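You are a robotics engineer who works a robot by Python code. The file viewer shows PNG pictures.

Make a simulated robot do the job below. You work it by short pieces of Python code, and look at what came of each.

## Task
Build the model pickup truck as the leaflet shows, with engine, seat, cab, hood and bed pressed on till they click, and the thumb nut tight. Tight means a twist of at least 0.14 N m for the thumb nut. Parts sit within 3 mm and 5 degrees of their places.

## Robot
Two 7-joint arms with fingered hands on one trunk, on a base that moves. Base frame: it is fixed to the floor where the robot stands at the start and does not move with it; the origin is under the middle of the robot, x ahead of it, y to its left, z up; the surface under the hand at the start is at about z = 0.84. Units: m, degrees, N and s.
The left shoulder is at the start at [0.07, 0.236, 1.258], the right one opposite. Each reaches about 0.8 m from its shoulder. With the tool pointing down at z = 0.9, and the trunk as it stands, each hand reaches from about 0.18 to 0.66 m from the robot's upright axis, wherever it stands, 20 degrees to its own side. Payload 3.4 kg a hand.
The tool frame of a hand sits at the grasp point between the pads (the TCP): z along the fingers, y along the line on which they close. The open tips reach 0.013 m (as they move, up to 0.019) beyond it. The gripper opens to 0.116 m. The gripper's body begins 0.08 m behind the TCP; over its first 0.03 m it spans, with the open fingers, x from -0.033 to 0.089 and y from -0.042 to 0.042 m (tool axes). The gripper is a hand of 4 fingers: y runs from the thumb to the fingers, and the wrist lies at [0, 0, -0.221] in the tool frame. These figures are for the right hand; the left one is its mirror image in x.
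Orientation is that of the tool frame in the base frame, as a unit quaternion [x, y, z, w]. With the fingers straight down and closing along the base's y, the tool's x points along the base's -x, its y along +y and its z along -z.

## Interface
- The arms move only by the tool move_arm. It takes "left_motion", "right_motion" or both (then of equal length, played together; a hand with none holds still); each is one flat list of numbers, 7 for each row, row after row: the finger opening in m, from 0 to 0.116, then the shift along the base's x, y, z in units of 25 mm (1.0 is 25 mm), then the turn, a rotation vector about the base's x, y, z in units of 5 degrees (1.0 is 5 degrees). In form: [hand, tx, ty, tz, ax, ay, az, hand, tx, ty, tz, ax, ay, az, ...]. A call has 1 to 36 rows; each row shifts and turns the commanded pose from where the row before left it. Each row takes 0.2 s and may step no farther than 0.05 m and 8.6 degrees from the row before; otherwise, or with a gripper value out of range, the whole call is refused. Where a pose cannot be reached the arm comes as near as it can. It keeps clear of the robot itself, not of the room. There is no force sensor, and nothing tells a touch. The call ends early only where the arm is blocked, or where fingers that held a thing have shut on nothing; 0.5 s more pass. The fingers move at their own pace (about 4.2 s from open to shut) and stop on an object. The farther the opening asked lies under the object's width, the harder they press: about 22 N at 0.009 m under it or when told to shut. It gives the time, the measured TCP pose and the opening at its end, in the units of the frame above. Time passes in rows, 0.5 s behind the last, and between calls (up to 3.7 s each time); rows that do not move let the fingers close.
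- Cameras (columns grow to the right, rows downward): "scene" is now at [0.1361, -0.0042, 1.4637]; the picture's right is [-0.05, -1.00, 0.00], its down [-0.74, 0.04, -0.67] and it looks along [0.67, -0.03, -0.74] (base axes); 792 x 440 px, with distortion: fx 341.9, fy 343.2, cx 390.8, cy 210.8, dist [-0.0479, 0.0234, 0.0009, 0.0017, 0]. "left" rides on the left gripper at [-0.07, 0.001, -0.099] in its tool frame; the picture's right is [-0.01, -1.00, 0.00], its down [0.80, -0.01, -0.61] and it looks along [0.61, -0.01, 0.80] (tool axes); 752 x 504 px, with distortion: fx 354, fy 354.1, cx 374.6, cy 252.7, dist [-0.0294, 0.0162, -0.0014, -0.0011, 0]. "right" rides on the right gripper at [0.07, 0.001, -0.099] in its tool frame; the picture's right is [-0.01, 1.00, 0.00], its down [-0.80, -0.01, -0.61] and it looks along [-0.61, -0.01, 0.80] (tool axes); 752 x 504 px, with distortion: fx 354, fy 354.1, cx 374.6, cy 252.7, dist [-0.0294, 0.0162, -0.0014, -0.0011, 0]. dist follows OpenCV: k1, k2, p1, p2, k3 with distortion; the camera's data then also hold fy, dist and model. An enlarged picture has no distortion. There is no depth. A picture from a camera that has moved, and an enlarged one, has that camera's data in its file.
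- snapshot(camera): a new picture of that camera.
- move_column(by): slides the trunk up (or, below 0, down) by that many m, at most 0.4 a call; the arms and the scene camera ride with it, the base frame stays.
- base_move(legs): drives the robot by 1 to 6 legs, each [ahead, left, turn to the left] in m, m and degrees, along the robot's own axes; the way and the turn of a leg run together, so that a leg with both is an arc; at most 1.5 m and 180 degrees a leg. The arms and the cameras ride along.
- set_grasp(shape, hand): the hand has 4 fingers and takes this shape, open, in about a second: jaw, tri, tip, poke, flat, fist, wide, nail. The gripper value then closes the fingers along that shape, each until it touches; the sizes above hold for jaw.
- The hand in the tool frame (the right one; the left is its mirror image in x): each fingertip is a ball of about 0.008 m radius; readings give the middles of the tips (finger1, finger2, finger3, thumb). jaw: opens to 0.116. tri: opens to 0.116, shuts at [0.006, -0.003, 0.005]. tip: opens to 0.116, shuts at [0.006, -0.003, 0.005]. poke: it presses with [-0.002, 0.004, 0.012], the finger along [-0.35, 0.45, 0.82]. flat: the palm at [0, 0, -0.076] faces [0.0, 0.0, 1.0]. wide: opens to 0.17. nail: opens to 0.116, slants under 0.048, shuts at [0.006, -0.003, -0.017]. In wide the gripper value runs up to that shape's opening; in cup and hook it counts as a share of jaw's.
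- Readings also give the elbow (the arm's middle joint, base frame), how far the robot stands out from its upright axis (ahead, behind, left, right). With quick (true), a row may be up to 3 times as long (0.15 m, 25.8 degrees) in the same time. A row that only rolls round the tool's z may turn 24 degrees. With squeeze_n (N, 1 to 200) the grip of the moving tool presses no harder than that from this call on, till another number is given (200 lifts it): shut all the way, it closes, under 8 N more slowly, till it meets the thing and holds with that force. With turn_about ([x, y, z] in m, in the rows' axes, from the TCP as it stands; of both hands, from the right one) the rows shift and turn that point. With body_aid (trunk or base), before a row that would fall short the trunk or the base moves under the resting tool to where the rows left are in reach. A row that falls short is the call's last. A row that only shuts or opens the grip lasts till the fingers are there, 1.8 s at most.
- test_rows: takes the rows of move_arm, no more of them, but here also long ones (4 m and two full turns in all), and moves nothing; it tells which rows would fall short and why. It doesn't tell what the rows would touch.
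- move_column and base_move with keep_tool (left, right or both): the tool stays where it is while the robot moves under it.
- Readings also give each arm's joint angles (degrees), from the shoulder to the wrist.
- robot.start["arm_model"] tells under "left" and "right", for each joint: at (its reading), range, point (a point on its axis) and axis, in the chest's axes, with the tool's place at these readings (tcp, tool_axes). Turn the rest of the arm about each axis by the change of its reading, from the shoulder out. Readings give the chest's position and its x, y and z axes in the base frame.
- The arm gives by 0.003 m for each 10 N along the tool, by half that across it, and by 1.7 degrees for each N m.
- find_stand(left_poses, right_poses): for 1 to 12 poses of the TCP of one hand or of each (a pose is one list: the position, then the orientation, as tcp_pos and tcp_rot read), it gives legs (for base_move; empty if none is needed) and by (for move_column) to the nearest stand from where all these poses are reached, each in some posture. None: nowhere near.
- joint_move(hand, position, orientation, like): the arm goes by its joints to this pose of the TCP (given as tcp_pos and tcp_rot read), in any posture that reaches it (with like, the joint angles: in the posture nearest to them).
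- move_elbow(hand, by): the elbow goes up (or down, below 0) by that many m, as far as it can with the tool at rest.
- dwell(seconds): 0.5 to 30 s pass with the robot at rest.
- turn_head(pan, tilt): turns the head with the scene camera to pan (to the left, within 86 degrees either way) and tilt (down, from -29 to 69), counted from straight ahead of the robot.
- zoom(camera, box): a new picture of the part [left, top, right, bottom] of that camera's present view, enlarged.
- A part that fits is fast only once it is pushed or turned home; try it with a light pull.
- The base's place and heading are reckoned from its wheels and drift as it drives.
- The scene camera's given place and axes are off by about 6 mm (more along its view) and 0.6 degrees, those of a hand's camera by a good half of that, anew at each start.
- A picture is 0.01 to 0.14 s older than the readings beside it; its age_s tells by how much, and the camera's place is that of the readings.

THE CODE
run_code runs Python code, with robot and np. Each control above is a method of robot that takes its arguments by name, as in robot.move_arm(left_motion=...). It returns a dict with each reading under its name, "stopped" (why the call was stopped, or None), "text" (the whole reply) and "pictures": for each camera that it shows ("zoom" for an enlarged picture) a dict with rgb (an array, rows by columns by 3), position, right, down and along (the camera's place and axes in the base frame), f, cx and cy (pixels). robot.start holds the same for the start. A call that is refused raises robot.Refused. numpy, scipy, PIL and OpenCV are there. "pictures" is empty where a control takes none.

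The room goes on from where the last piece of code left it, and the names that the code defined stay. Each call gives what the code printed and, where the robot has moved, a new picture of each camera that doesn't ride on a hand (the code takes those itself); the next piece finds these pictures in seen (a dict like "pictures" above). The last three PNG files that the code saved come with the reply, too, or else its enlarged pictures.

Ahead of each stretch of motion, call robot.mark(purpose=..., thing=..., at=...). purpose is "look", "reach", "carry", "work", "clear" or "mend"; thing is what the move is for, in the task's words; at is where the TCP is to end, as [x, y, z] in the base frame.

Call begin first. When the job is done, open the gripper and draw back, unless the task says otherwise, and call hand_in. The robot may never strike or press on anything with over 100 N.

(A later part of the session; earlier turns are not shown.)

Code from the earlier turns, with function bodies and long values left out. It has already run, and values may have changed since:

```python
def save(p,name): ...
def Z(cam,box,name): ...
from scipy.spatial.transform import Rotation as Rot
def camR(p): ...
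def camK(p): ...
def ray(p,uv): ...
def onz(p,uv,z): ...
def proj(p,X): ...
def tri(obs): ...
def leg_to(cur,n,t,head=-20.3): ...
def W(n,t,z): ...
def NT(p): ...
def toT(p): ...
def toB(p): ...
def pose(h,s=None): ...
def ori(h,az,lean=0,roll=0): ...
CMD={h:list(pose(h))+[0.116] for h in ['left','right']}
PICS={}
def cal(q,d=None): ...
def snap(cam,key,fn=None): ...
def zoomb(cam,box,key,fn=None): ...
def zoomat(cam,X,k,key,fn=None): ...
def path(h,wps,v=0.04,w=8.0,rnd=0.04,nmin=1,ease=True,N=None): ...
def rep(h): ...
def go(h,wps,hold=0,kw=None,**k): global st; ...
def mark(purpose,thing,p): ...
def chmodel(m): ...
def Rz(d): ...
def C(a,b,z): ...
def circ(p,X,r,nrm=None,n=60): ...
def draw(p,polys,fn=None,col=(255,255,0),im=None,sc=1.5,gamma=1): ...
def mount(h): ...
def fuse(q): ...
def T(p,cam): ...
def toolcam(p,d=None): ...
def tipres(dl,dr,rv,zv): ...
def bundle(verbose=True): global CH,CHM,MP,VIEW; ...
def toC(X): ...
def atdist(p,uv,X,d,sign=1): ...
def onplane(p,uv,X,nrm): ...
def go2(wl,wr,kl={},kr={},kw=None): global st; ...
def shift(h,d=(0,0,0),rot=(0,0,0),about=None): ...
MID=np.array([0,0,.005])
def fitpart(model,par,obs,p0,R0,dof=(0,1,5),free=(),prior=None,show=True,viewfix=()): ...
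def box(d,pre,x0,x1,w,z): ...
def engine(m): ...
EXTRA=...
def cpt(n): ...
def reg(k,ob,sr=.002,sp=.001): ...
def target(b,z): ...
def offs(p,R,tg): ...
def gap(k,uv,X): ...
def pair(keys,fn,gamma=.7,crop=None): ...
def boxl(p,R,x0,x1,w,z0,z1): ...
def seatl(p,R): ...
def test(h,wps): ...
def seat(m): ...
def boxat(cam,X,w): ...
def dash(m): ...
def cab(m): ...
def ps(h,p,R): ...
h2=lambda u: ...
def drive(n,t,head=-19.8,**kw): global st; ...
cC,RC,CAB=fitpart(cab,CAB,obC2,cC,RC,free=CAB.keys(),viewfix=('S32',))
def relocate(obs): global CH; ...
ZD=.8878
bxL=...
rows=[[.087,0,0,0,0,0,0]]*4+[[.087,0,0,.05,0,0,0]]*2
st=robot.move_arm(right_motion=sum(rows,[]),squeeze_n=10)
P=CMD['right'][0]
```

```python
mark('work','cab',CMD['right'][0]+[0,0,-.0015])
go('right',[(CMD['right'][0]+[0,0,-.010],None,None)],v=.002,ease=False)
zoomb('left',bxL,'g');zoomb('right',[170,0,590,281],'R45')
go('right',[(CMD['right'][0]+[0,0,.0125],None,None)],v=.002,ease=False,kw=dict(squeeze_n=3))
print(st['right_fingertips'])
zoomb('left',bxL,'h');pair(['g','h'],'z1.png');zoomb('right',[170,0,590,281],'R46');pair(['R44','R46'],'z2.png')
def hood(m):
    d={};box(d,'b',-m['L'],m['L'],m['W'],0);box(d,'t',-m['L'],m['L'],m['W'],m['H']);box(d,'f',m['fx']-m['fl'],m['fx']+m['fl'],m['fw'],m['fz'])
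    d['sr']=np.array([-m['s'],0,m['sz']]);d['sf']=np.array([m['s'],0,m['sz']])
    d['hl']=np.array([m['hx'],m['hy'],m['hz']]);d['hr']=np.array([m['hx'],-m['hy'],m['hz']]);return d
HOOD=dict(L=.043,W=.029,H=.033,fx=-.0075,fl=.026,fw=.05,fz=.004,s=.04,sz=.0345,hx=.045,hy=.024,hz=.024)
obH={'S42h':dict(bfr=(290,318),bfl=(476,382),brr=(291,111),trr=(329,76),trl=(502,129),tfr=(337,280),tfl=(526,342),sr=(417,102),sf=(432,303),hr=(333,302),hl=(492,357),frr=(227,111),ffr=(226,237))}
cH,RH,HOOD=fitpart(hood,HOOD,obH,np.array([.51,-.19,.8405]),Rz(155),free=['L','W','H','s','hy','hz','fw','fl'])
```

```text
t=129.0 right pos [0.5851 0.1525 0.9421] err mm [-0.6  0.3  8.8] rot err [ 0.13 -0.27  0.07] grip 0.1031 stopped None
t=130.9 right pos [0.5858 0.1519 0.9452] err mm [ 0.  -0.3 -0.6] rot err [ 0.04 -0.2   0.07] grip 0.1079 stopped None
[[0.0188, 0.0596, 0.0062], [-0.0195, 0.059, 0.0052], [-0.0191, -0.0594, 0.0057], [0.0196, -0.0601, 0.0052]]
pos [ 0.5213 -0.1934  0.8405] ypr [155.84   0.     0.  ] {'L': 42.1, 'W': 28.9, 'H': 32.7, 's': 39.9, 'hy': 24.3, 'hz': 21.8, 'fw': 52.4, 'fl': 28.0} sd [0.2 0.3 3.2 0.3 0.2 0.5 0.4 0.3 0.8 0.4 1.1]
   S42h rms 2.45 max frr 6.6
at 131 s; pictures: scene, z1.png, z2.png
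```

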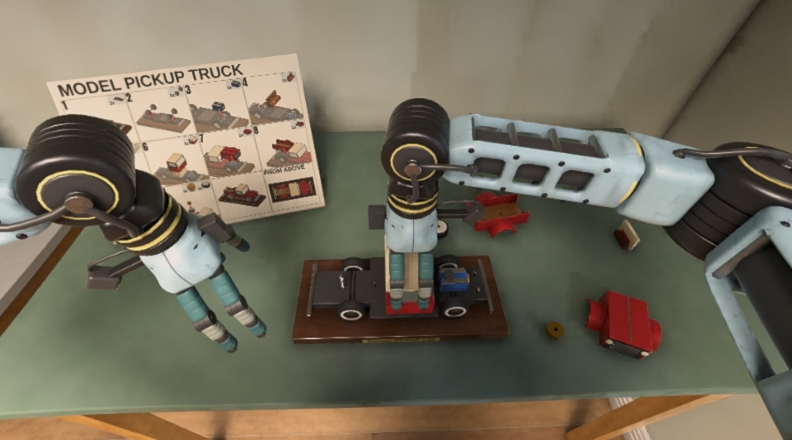

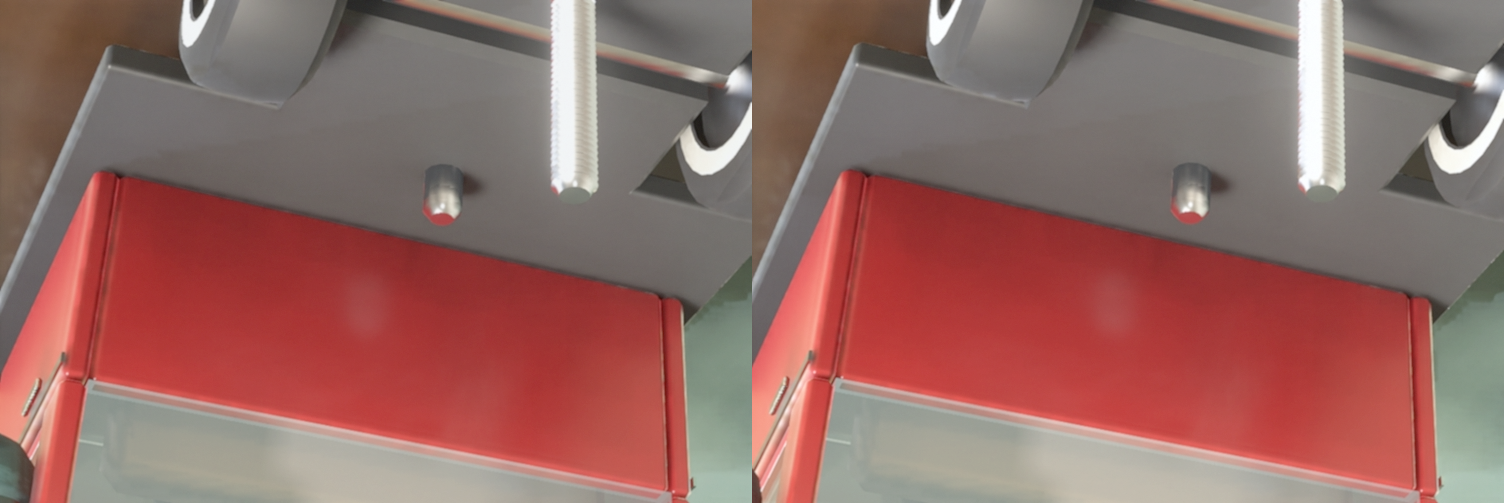

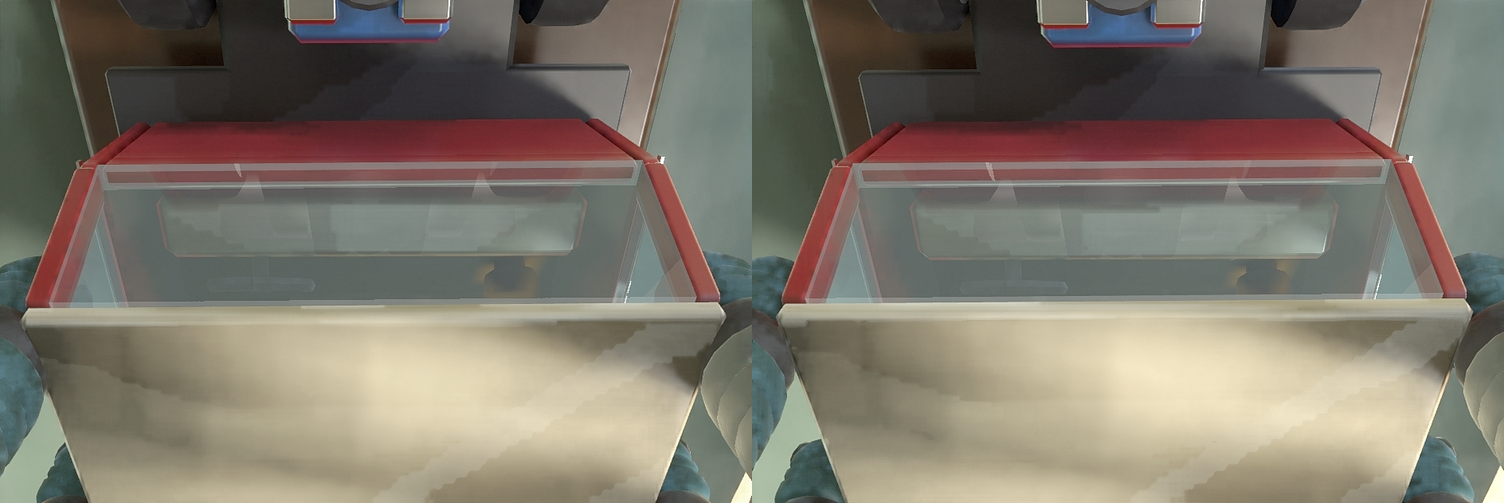

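```python
yH=Rot.from_matrix(RH).as_euler('ZYX',degrees=True)[0]
GH=np.array([-.007,0,.027])
Rg=ori('right',yH,0);pg=cH+RH@GH-Rg@MID
mark('clear','cab',CMD['right'][0]+[0,0,.05])
go('right',[(CMD['right'][0]+[0,0,-.0005],None,0.116)],hold=1,kw=dict(squeeze_n=200))
w=[(CMD['right'][0]+[0,0,.06],None,None),(CMD['right'][0]+[-.015,-.08,.06],ori('right',245,0),.11),(pg+[0,0,.085],Rg,.078),(pg+[0,0,.035],None,.076)]
test('right',w+[(pg,None,None)])
```

```text
t=132.3 right pos [0.5855 0.1518 0.9459] err mm [-0.2 -0.4  0.6] rot err [-0.03 -0.3   0.07] grip 0.1154 stopped None
every row is in reach
right fingertips at the last pose, as now bent (base frame): [[0.459, -0.306, 0.868], [0.486, -0.334, 0.868], [0.394, -0.427, 0.868], [0.367, -0.401, 0.868]]
at 132 s; pictures: scene
```

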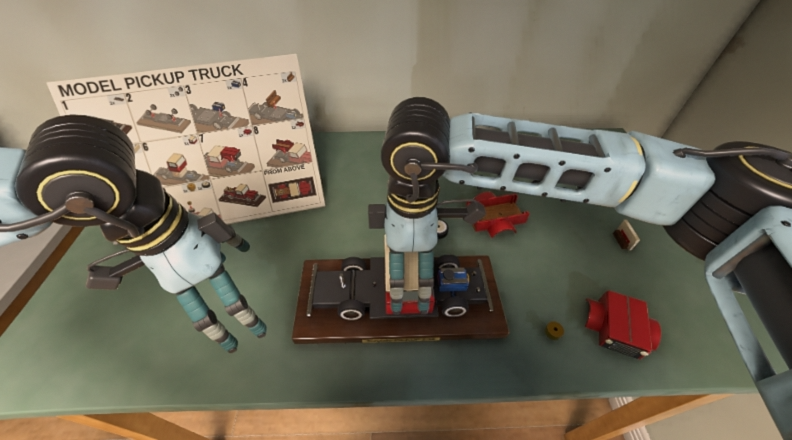

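```python
mark('reach','hood',pg)
go('right',w,v=.03,rnd=.025)
print(st['right_joint angles'])
snap('right','R47');zoomb('right',[215,15,545,236],'R47z','z1.png');zoomb('left',bxL,'i');pair(['h','i'],'z2.png');zoomat('scene',C(0,-.05,.9),4,'S47','z3.png')
```

```text
t=137.3 right pos [ 0.5289 -0.1981  0.9089] err mm [ 1.2 -1.9  1.4] rot err [-0.34  0.13 -0.2 ] grip 0.0771 stopped None
[74.8, 94.6, -82.5, 124.1, -93.5, 83.2, 144.4]
at 137 s; pictures: scene, z1.png, z2.png, z3.png
```

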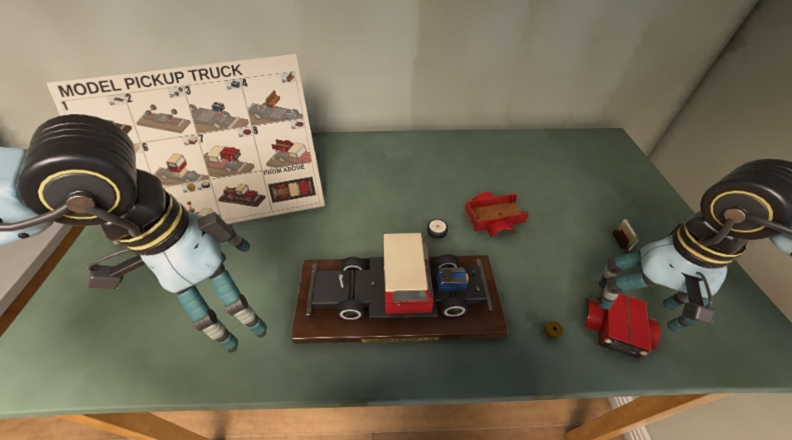

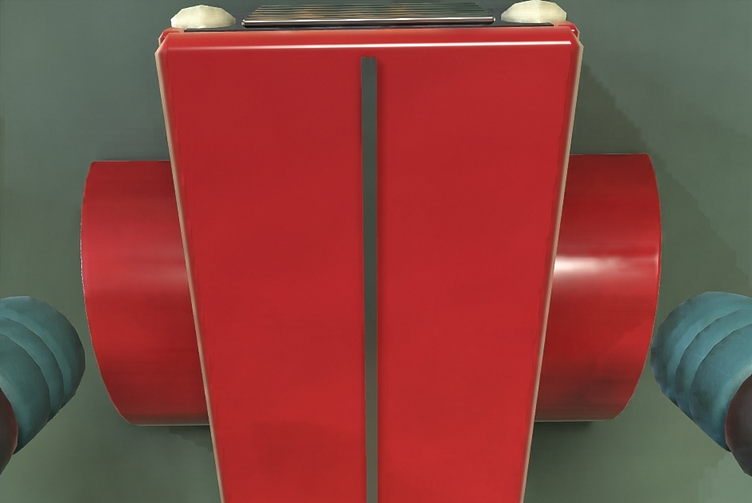

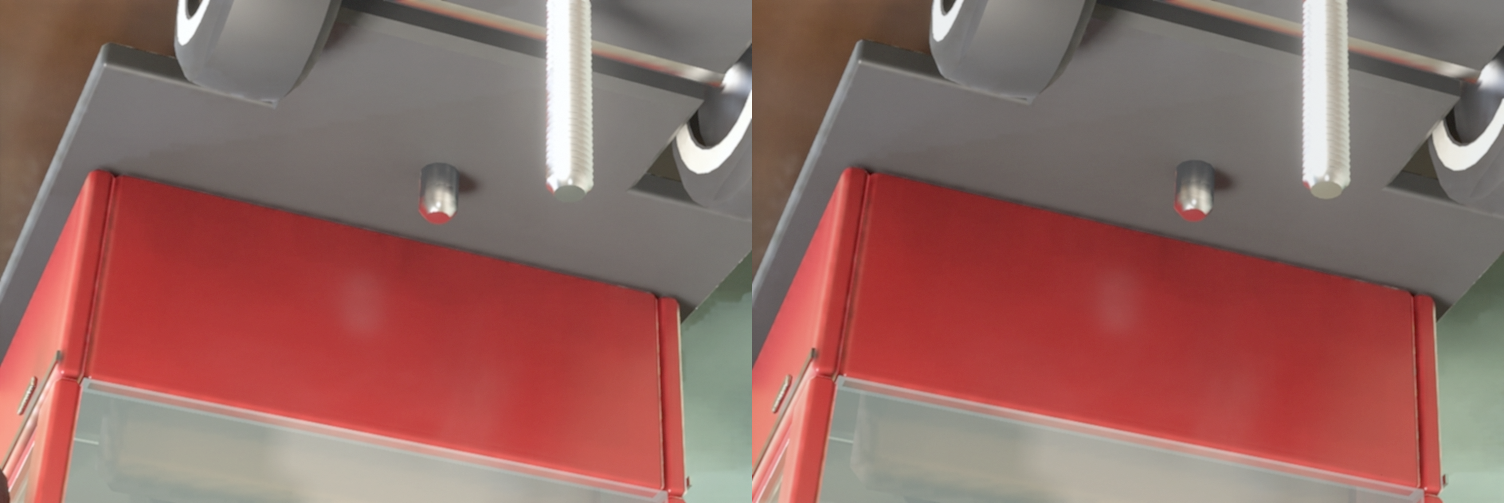

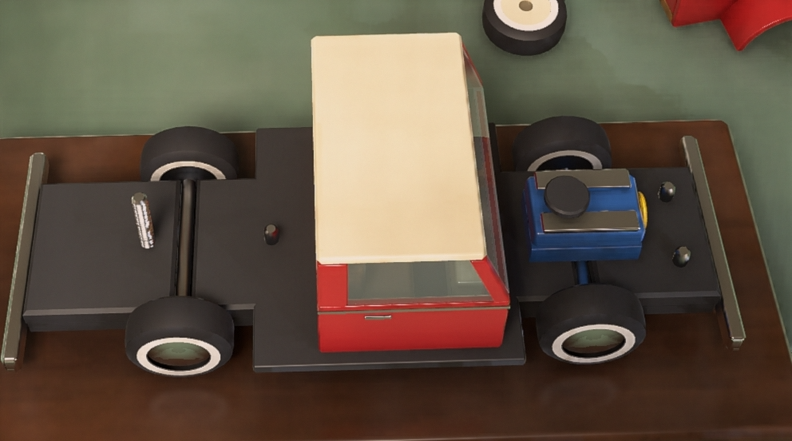

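```python
zoomb('right',[165,5,595,293],'R47y');zoomat('scene',cH+[0,0,.02],5.5,'S47h')
for i,k in enumerate(['R47y','S47h','R32hood']): draw(PICS[k],[[cH+RH@v] for v in hood(HOOD).values()],f'z{i+1}.png',sc=2,gamma=.7)
```

```text
at 137 s; pictures: z1.png, z2.png, z3.png
```

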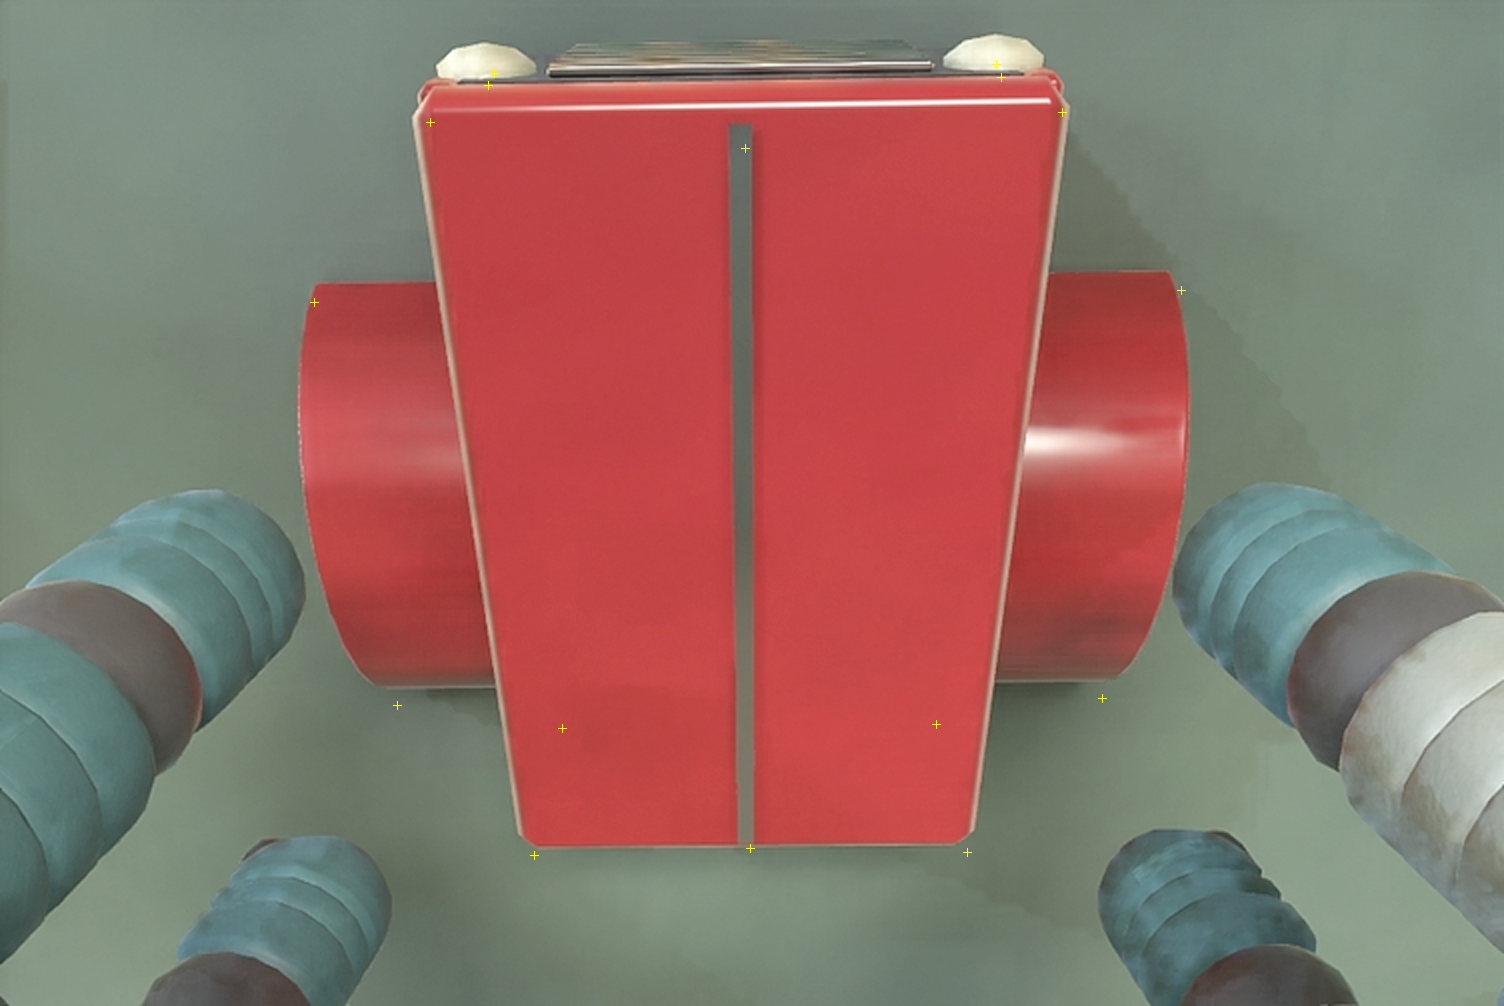

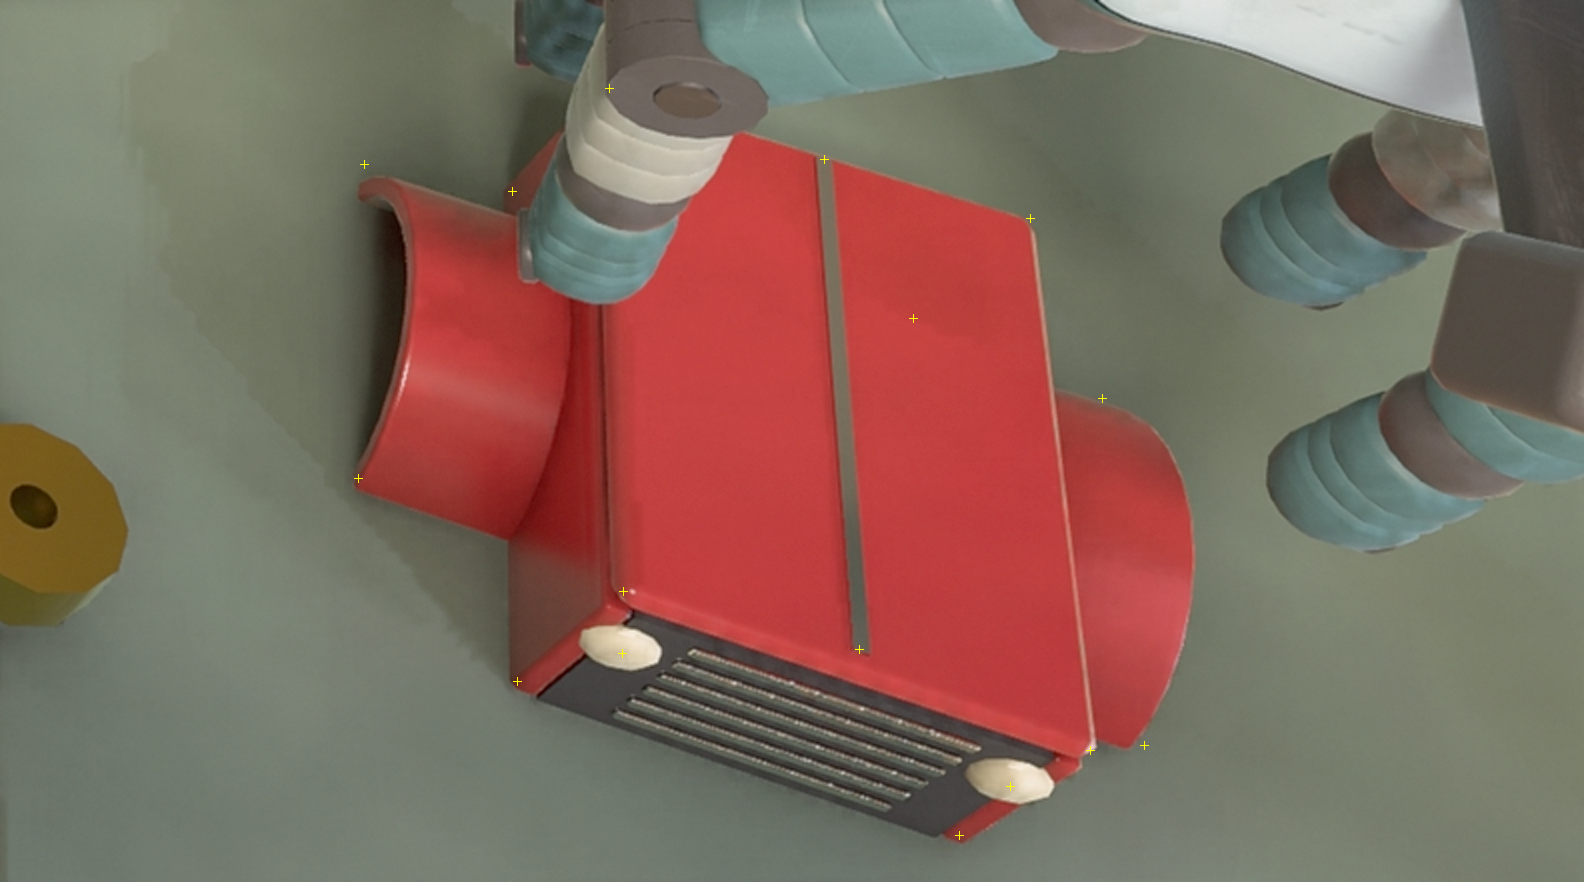

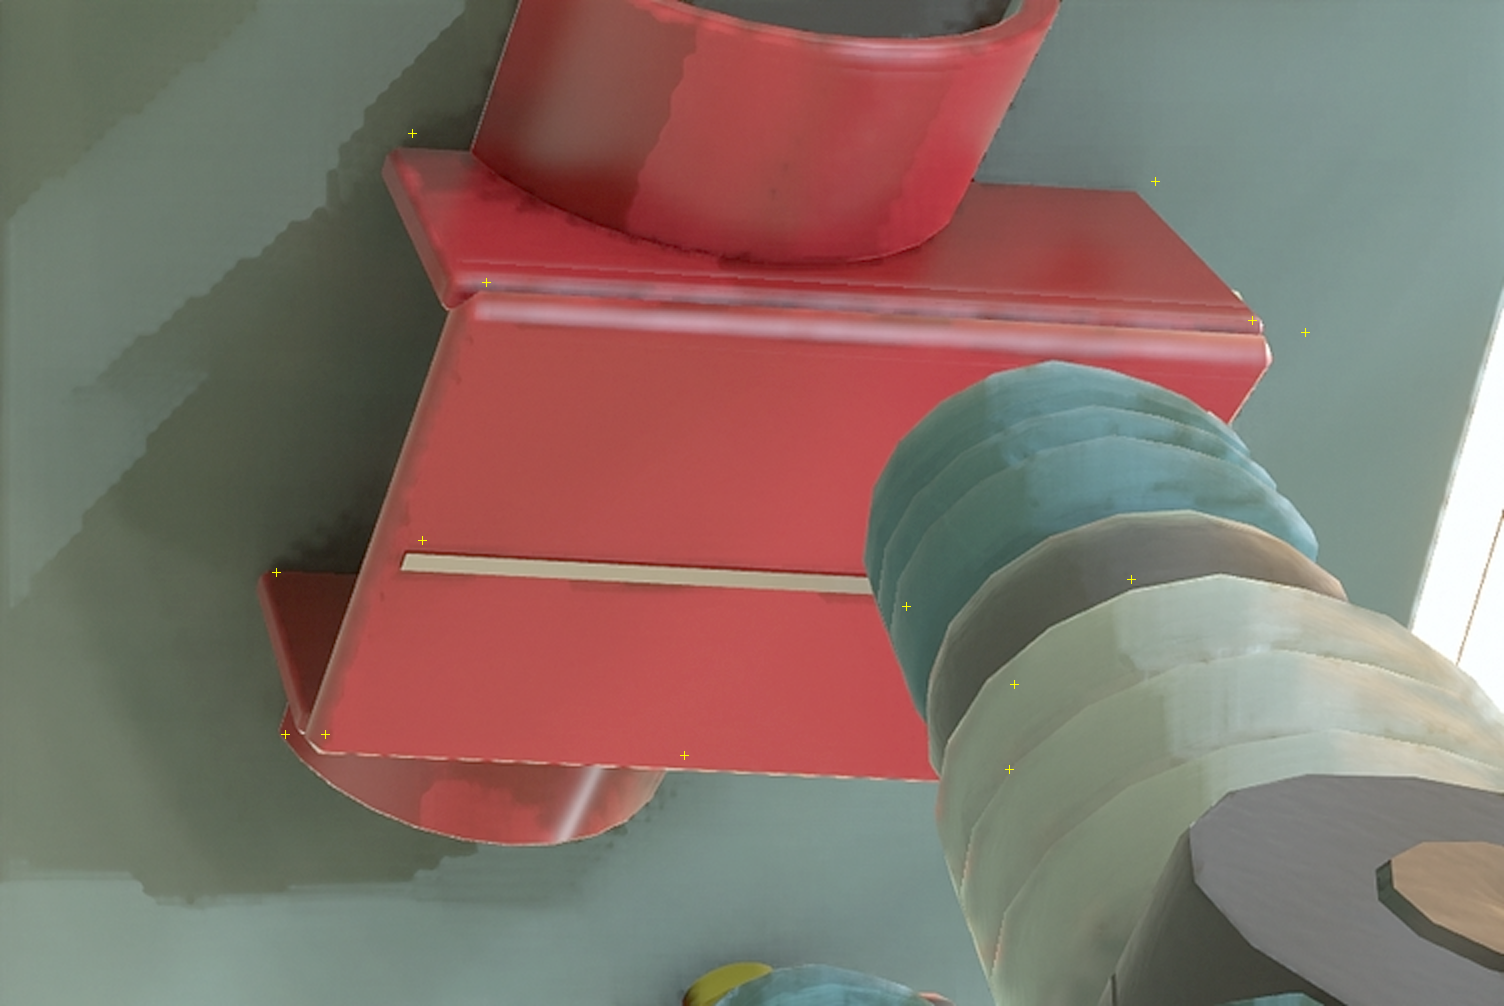

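```python
def hood(m):
    d={};box(d,'b',-m['L'],m['L'],m['W'],0);box(d,'t',-m['Lt'],m['Lt'],m['Wt'],m['H'])
    d['sr']=np.array([-m['s'],0,m['sz']]);d['sf']=np.array([m['s'],0,m['sz']])
    for n,g in [('l',1),('r',-1)]:
        d['h'+n]=np.array([m['hx'],g*m['hy'],m['hz']]);d['ff'+n]=np.array([m['fx'],g*m['fw'],m['fz']]);d['g'+n]=np.array([m['gx'],g*m['gy'],m['gz']])
    return d
HOOD=dict(L=.043,W=.0295,Lt=.0425,Wt=.0295,H=.033,s=.04,sz=.0345,hx=.045,hy=.024,hz=.024,fx=.02,fw=.052,fz=.002,gx=.044,gy=.018,gz=.025)
H2=lambda d:{k:h2(v) for k,v in d.items()}
obH={'R47y':H2(dict(sf=(740,125),sr=(746,843),hl=(486,63),hr=(994,55),ffl=(317,283),ffr=(1169,270),tfl=(414,117),tfr=(1070,107),trl=(522,843),trr=(972,840),gl=(550,72),gr=(934,66))),
'S47h':H2(dict(sf=(862,651),sr=(824,158),hr=(620,647),hl=(1010,780),ffr=(356,488),ffl=(1130,749),bfr=(511,686),bfl=(961,843),trl=(1033,226),tfl=(1095,747),tfr=(618,592),gr=(691,652),gl=(980,747))),
'R32hood':H2(dict(brl=(392,148),bfl=(1137,192),sr=(402,562),trr=(315,750)))}
cH,RH,HOOD=fitpart(hood,HOOD,obH,cH,RH,free=HOOD.keys(),viewfix=('S47h','R32hood'))
yH=Rot.from_matrix(RH).as_euler('ZYX',degrees=True)[0];p=PICS['R47y']
mid=p['tp']+p['tR']@MID;print(RH.T@(mid-cH));r=Rot.from_matrix(ori('right',yH,0)@p['tR'].T).as_rotvec(degrees=True);print(r)
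print('fender top',[RH.T@(onplane(PICS['S47h'],h2(uv),cH+RH@[0,-HOOD['fw'],0],RH[:,1])-cH) for uv in [(400,195),(411,250),(411,310),(403,380),(385,435)]])
```

```text
pos [ 0.5197 -0.1931  0.8405] ypr [155.91   0.     0.  ] {'L': 42.5, 'W': 29.3, 'Lt': 41.2, 'Wt': 29.6, 'H': 33.1, 's': 40.2, 'sz': 35.5, 'hx': 44.2, 'hy': 24.4, 'hz': 22.5, 'fx': 20.7, 'fw': 51.5, 'fz': 2.5, 'gx': 43.9, 'gy': 17.9, 'gz': 27.9} sd [0.1 0.1 1.3 0.2 0.2 0.1 0.1 0.3 0.2 0.3 0.2 0.1 0.5 0.2 0.2 0.5 0.2 0.1
 0.5 0.3 0.5 0.6 0.3 0.5 0.6]
   R47y rms 0.72 max tfr 1.4
   S47h rms 0.88 max tfr 3.3
   R32hood rms 0.82 max trr 1.6
[-0.0096  0.0004  0.0628]
[ 0.2575 -0.1468  0.2306]
fender top [array([-0.0256, -0.0515,  0.0146]), array([-0.0134, -0.0515,  0.0188]), array([-0.0027, -0.0515,  0.019 ]), array([ 0.008 , -0.0515,  0.0164]), array([ 0.0143, -0.0515,  0.0103])]
at 137 s; pictures: none, as the robot has not moved
```

```python
GH=np.array([-.0065,0,.026])
pg,Rg=shift('right',cH+RH@GH-mid,r,mid)
go('right',[(pg,Rg,.07)],v=.013)
go('right',[(None,None,0.048)],hold=2)
print(st['right_fingertips'])
zoomb('right',[150,0,610,308],'R48','z1.png')
tgH=target(-.1328,ZD);Rp=ori('right',270+CH[2],0);pp=tgH[0]+tgH[1]@GH-Rp@MID
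if abs(st['right_gripper_width']-.058)<.006:
    mark('carry','hood',pp)
    go('right',[(pg+[0,0.005,.105],ori('right',yH+20,0),None),(pp+[0,-.012,.06],Rp,None),(pp+[0,-.004,.036],None,None)],v=.03,rnd=.02)
    zoomb('right',[150,0,610,308],'R49','z1.png');zoomat('scene',C(0,-.12,.915),4.5,'S49','z2.png');zoomat('left',C(0,-.13,.92),4,'L49','z3.png')
```

```text
t=138.8 right pos [ 0.5267 -0.1943  0.8723] err mm [1.7 0.3 1.6] rot err [-0.14  0.14  0.18] grip 0.0714 stopped None
t=140.2 right pos [ 0.5263 -0.1943  0.8719] err mm [1.3 0.3 1.2] rot err [-0.14  0.14  0.18] grip 0.0544 stopped None
[[0.0197, 0.0352, 0.005], [-0.0191, 0.0352, 0.0056], [-0.0195, -0.0358, 0.0051], [0.0188, -0.0352, 0.0043]]
t=145.1 right pos [0.5867 0.0718 0.955 ] err mm [ 0.3 -0.9  0.2] rot err [-0.35  0.1  -0.17] grip 0.0544 stopped None
at 145 s; pictures: scene, z1.png, z2.png, z3.png
```

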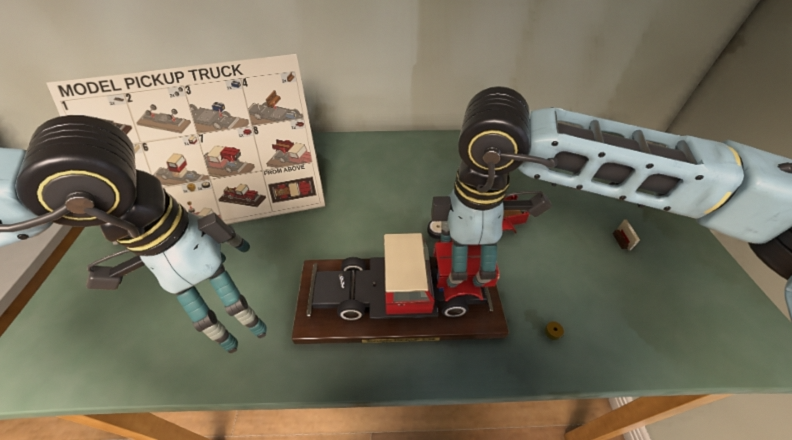

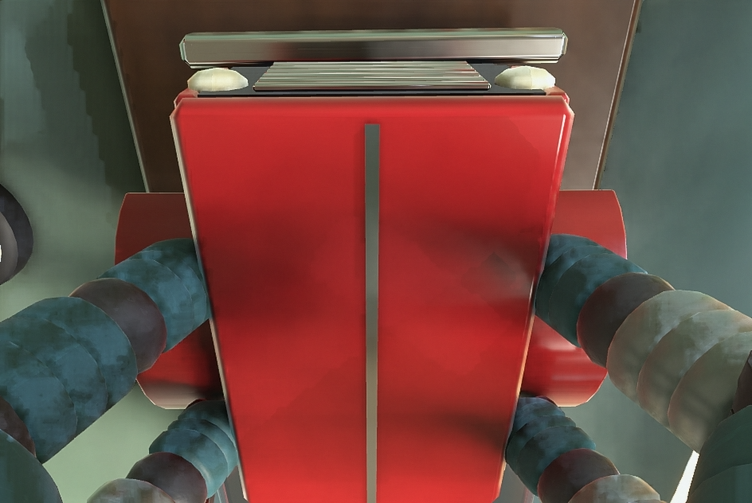

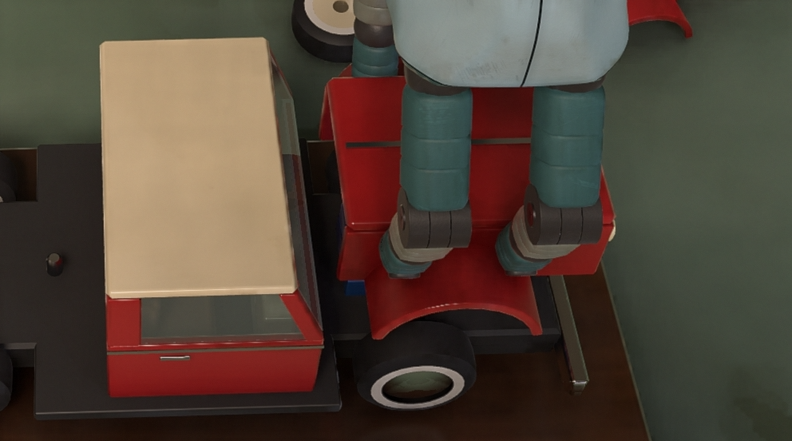

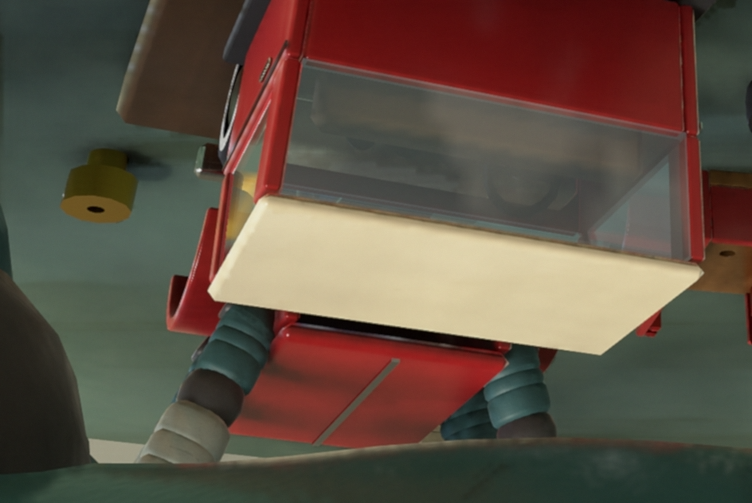

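```python
CH0=np.array([.5881,.2047,-.1071])
bs=[Rz(CH0[2]).T@(tri([(PICS['r_ch2'],a),(PICS['s_ch2'],b)])[0]-[CH0[0],CH0[1],0]) for a,b in [((94,89),(740,319)),((81,338),(692,131))]];print(bs)
bl=(bs[1][0]-bs[0][0])/2;bb=(bs[0][1]+bs[1][1])/2;bz=(bs[0][2]+bs[1][2])/2
EXTRA.update(fbN=(-bl,bb,bz),fbF=(bl,bb,bz))
for k,v in cab(CAB).items(): EXTRA['c'+k]=(v[1],-.0531-v[0],ZD+v[2])
reg('R49',dict(fbF=(186,52),fbN=(561,48)))
reg('S49',dict(bed=(54,258),plFL=(38,146),plNL=(35,413),plNR=(341,403),cbrr=(109,396),cbfr=(314,390),ctrl=(101,42),ctfl=(267,38),fbN=(579,381)))
reg('L49',dict(ctrr=(258,203),ctrl=(702,271),ctfr=(210,297),ctfl=(602,355),cmrr=(284,52),cmrl=(699,135)))
ob={'R49':dict(sf=(372,124),hl=(218,80),hr=(524,77),ffl=(127,193),ffr=(613,190),tfl=(171,117),tfr=(574,112),gl=(254,88),gr=(490,85)),
'S49':dict(sr=(346,146),brr=(337,279),bfr=(595,273),ffr=(542,333),trl=(329,79),trr=(350,226)),
'L49':dict(sr=(396,360),trl=(507,360))}
pH,RH,_=fitpart(hood,HOOD,ob,tgH[0]+[0,0,.036],tgH[1],dof=range(6));d,r=offs(pH,RH,tgH)
```

```text
[array([-0.046 , -0.1806,  0.8824]), array([ 0.0463, -0.1806,  0.8831])]
R49 reg [-0.1  0.  -1.5 -1.2 -0.3  0.8] rms 0.9 fbN 1.2
S49 reg [ 0.3 -0.4  0.4 -0.5  0.1  0.2] rms 0.95 ctfl 2.8
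L49 reg [ 2.8  0.3 -0.4  1.3 -0.2  1.6] rms 2.13 ctrl 4.3
pos [0.5878 0.0649 0.9223] ypr [-90.92  -0.6   -0.06] {} sd [0.1 0.1 0.2 3.4 4.3 1.8]
   R49 rms 1.17 max tfl 2.7
   S49 rms 1.87 max trr 3.2
   L49 rms 1.89 max trl 3.4
to go mm [ -1.34   5.36 -34.49] deg [ 0.6  -0.06  0.61]
at 145 s; pictures: none, as the robot has not moved
```

```python
P,R=shift('right',[d[0],d[1]-.0006,-.003],r,pH)
go('right',[(P,R,None),(P+[0,0,d[2]+.003+.0105],None,None)],v=.005,rnd=.003)
zoomb('right',[150,0,610,308],'R50','z1.png');zoomat('scene',C(0,-.12,.915),4.5,'S50');pair(['S50'],'z2.png');zoomat('left',C(0,-.13,.92),4,'L50','z3.png')
```

```text
t=146.7 right pos [0.5858 0.076  0.9339] err mm [ 0.8 -1.2  3. ] rot err [ 0.17 -0.05 -0.21] grip 0.0544 stopped None
at 147 s; pictures: scene, z1.png, z2.png, z3.png
```

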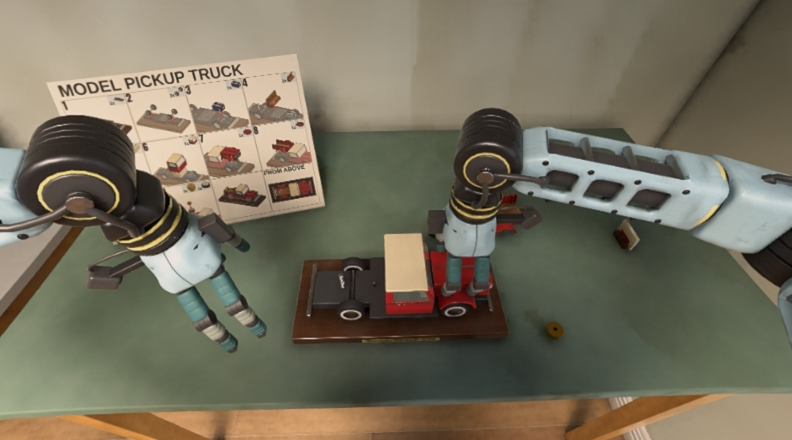

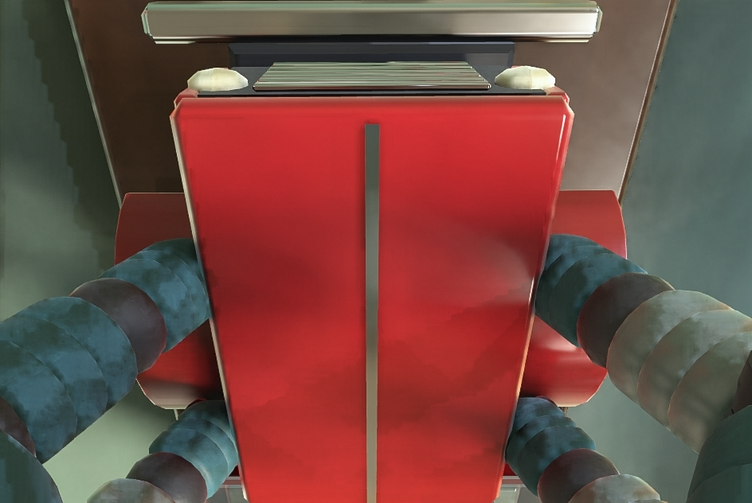

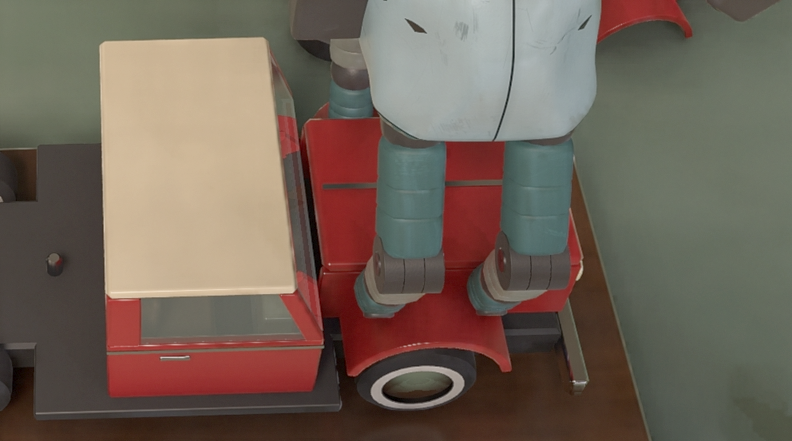

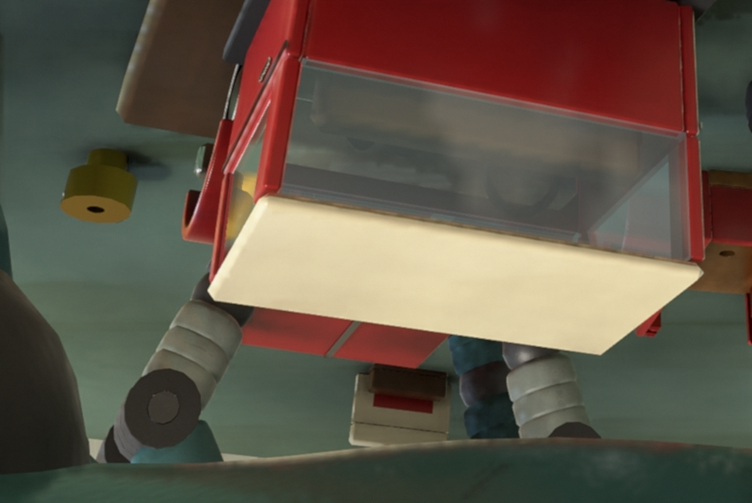

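```python
EXTRA.update(dkN=(-.0286,-.1752,ZD),dkF=(.0286,-.1752,ZD))
reg('R50',dict(fbF=(150,24),fbN=(593,22),dkF=(235,61),dkN=(509,59)))
SREG=dict(bed=(54,258),plFL=(38,146),plNL=(35,413),plNR=(341,403),cbrr=(109,396),cbfr=(314,390),ctrl=(101,42),ctfl=(267,38),fbN=(579,381));reg('S50',SREG)
ob={'R50':ob['R49'],'S50':dict(sr=(323,187),bfr=(562,311),ffr=(511,370),trl=(306,120),trr=(326,266))}
pH,RH,_=fitpart(hood,HOOD,ob,tgH[0]+[0,0,.012],tgH[1],dof=range(6));d,r=offs(pH,RH,tgH)
if np.abs(d[:2]).max()<.002 and np.abs(r).max()<1.2:
    P,R=shift('right',[d[0],d[1]*.7,-.001],r*.8,pH)
    go('right',[(P,R,None),(P+[0,0,d[2]+.001+.004],None,None)],v=.0015,rnd=.0005,ease=False)
    zoomb('right',[150,0,610,308],'R51','z1.png');zoomat('scene',C(0,-.12,.915),4.5,'S51');pair(['S51'],'z2.png')
```

```text
R50 reg [-0.6 -0.4 -0.3 -1.1 -0.1  1.5] rms 1.35 dkF 2.0
S50 reg [ 0.3 -0.3  0.4 -0.4  0.1  0.2] rms 0.95 ctfl 2.8
pos [0.5867 0.0711 0.9006] ypr [-90.28   0.53   0.44] {} sd [0.1 0.1 0.2 4.2 4.1 2. ]
   R50 rms 0.83 max tfl 2.1
   S50 rms 1.79 max trl 3.1
to go mm [ -0.33  -0.83 -12.76] deg [-0.53  0.44 -0.02]
t=148.2 right pos [0.5846 0.0774 0.9234] err mm [-0.2  0.6  1.3] rot err [ 0.09  0.08 -0.35] grip 0.0544 stopped None
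at 148 s; pictures: scene, z1.png, z2.png
```

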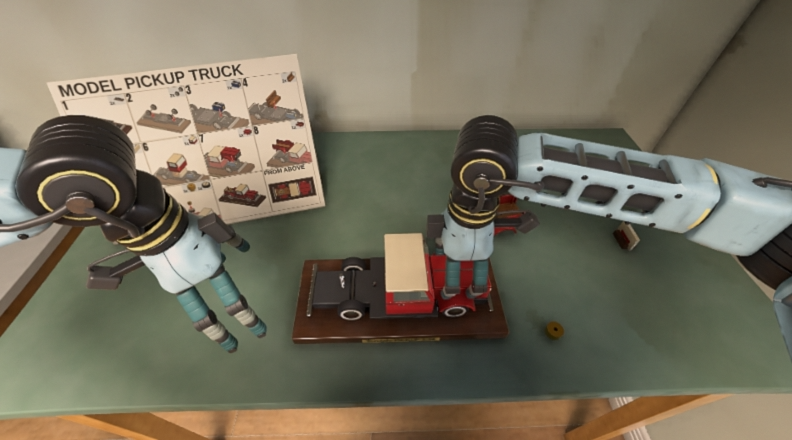

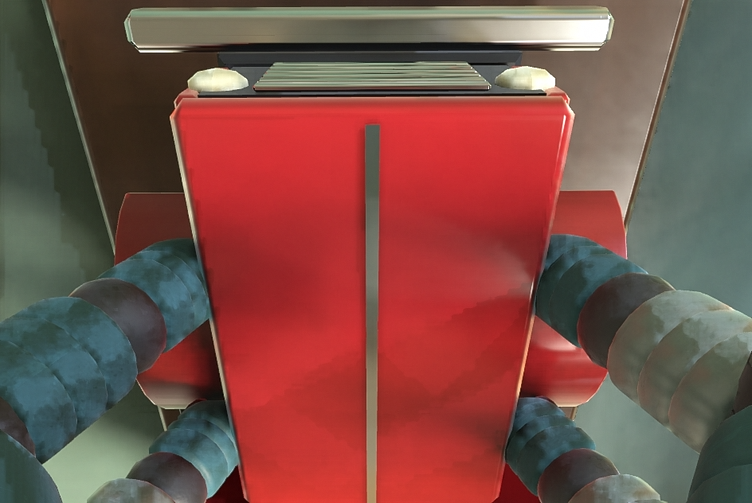

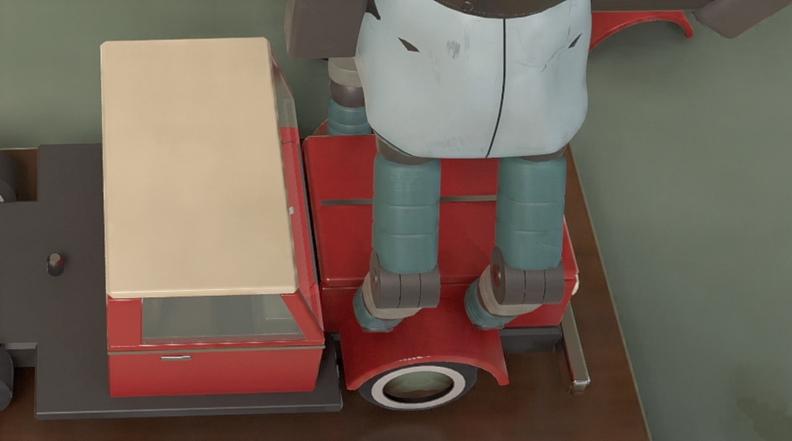

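```python
reg('R51',dict(fbF=(133,33),fbN=(606,32),dkF=(225,69),dkN=(517,68)))
reg('S51',{k:(u+1,v) for k,(u,v) in SREG.items()})
ob={'R51':ob['R50'],'S51':dict(sr=(321,203),bfr=(558,324),ffr=(509,384),trl=(304,138),trr=(323,281))}
pH,RH,_=fitpart(hood,HOOD,ob,tgH[0]+[0,0,.003],tgH[1],dof=range(6));d,r=offs(pH,RH,tgH)
if d[2]>-.0055:
    bxS=boxat('scene',C(-.03,-.125,.893),72);bxL=boxat('left',C(-.045,-.13,.90),80)
    zoomb('scene',bxS,'a');zoomb('left',bxL,'la')
    mark('work','hood',CMD['right'][0]+[0,0,d[2]])
    go('right',[(CMD['right'][0]+[0,0,d[2]-.008],None,None)],v=.002,ease=False)
    zoomb('scene',bxS,'b');zoomb('left',bxL,'lb');zoomb('right',[150,0,610,308],'R52');pair(['a','b'],'z1.png');pair(['la','lb'],'z2.png');pair(['R51','R52'],'z3.png')
```

```text
R51 reg [ 0.1  0.6 -2.1 -1.6 -1.   0.8] rms 0.97 dkF 1.5
S51 reg [ 0.3 -0.4  0.5 -0.5  0.1  0.2] rms 0.94 ctfl 2.8
pos [0.5866 0.0706 0.8903] ypr [-90.3    0.03  -0.12] {} sd [0.1 0.1 0.2 4.3 4.1 2. ]
   R51 rms 0.85 max tfl 2.0
   S51 rms 2.36 max trr 4.5
to go mm [-0.14 -0.35 -2.45] deg [-0.03 -0.12 -0.01]
t=149.6 right pos [0.5851 0.0772 0.9206] err mm [0.2 0.4 9. ] rot err [ 0.3  -0.21 -0.19] grip 0.0546 stopped None
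at 150 s; pictures: scene, z1.png, z2.png, z3.png
```

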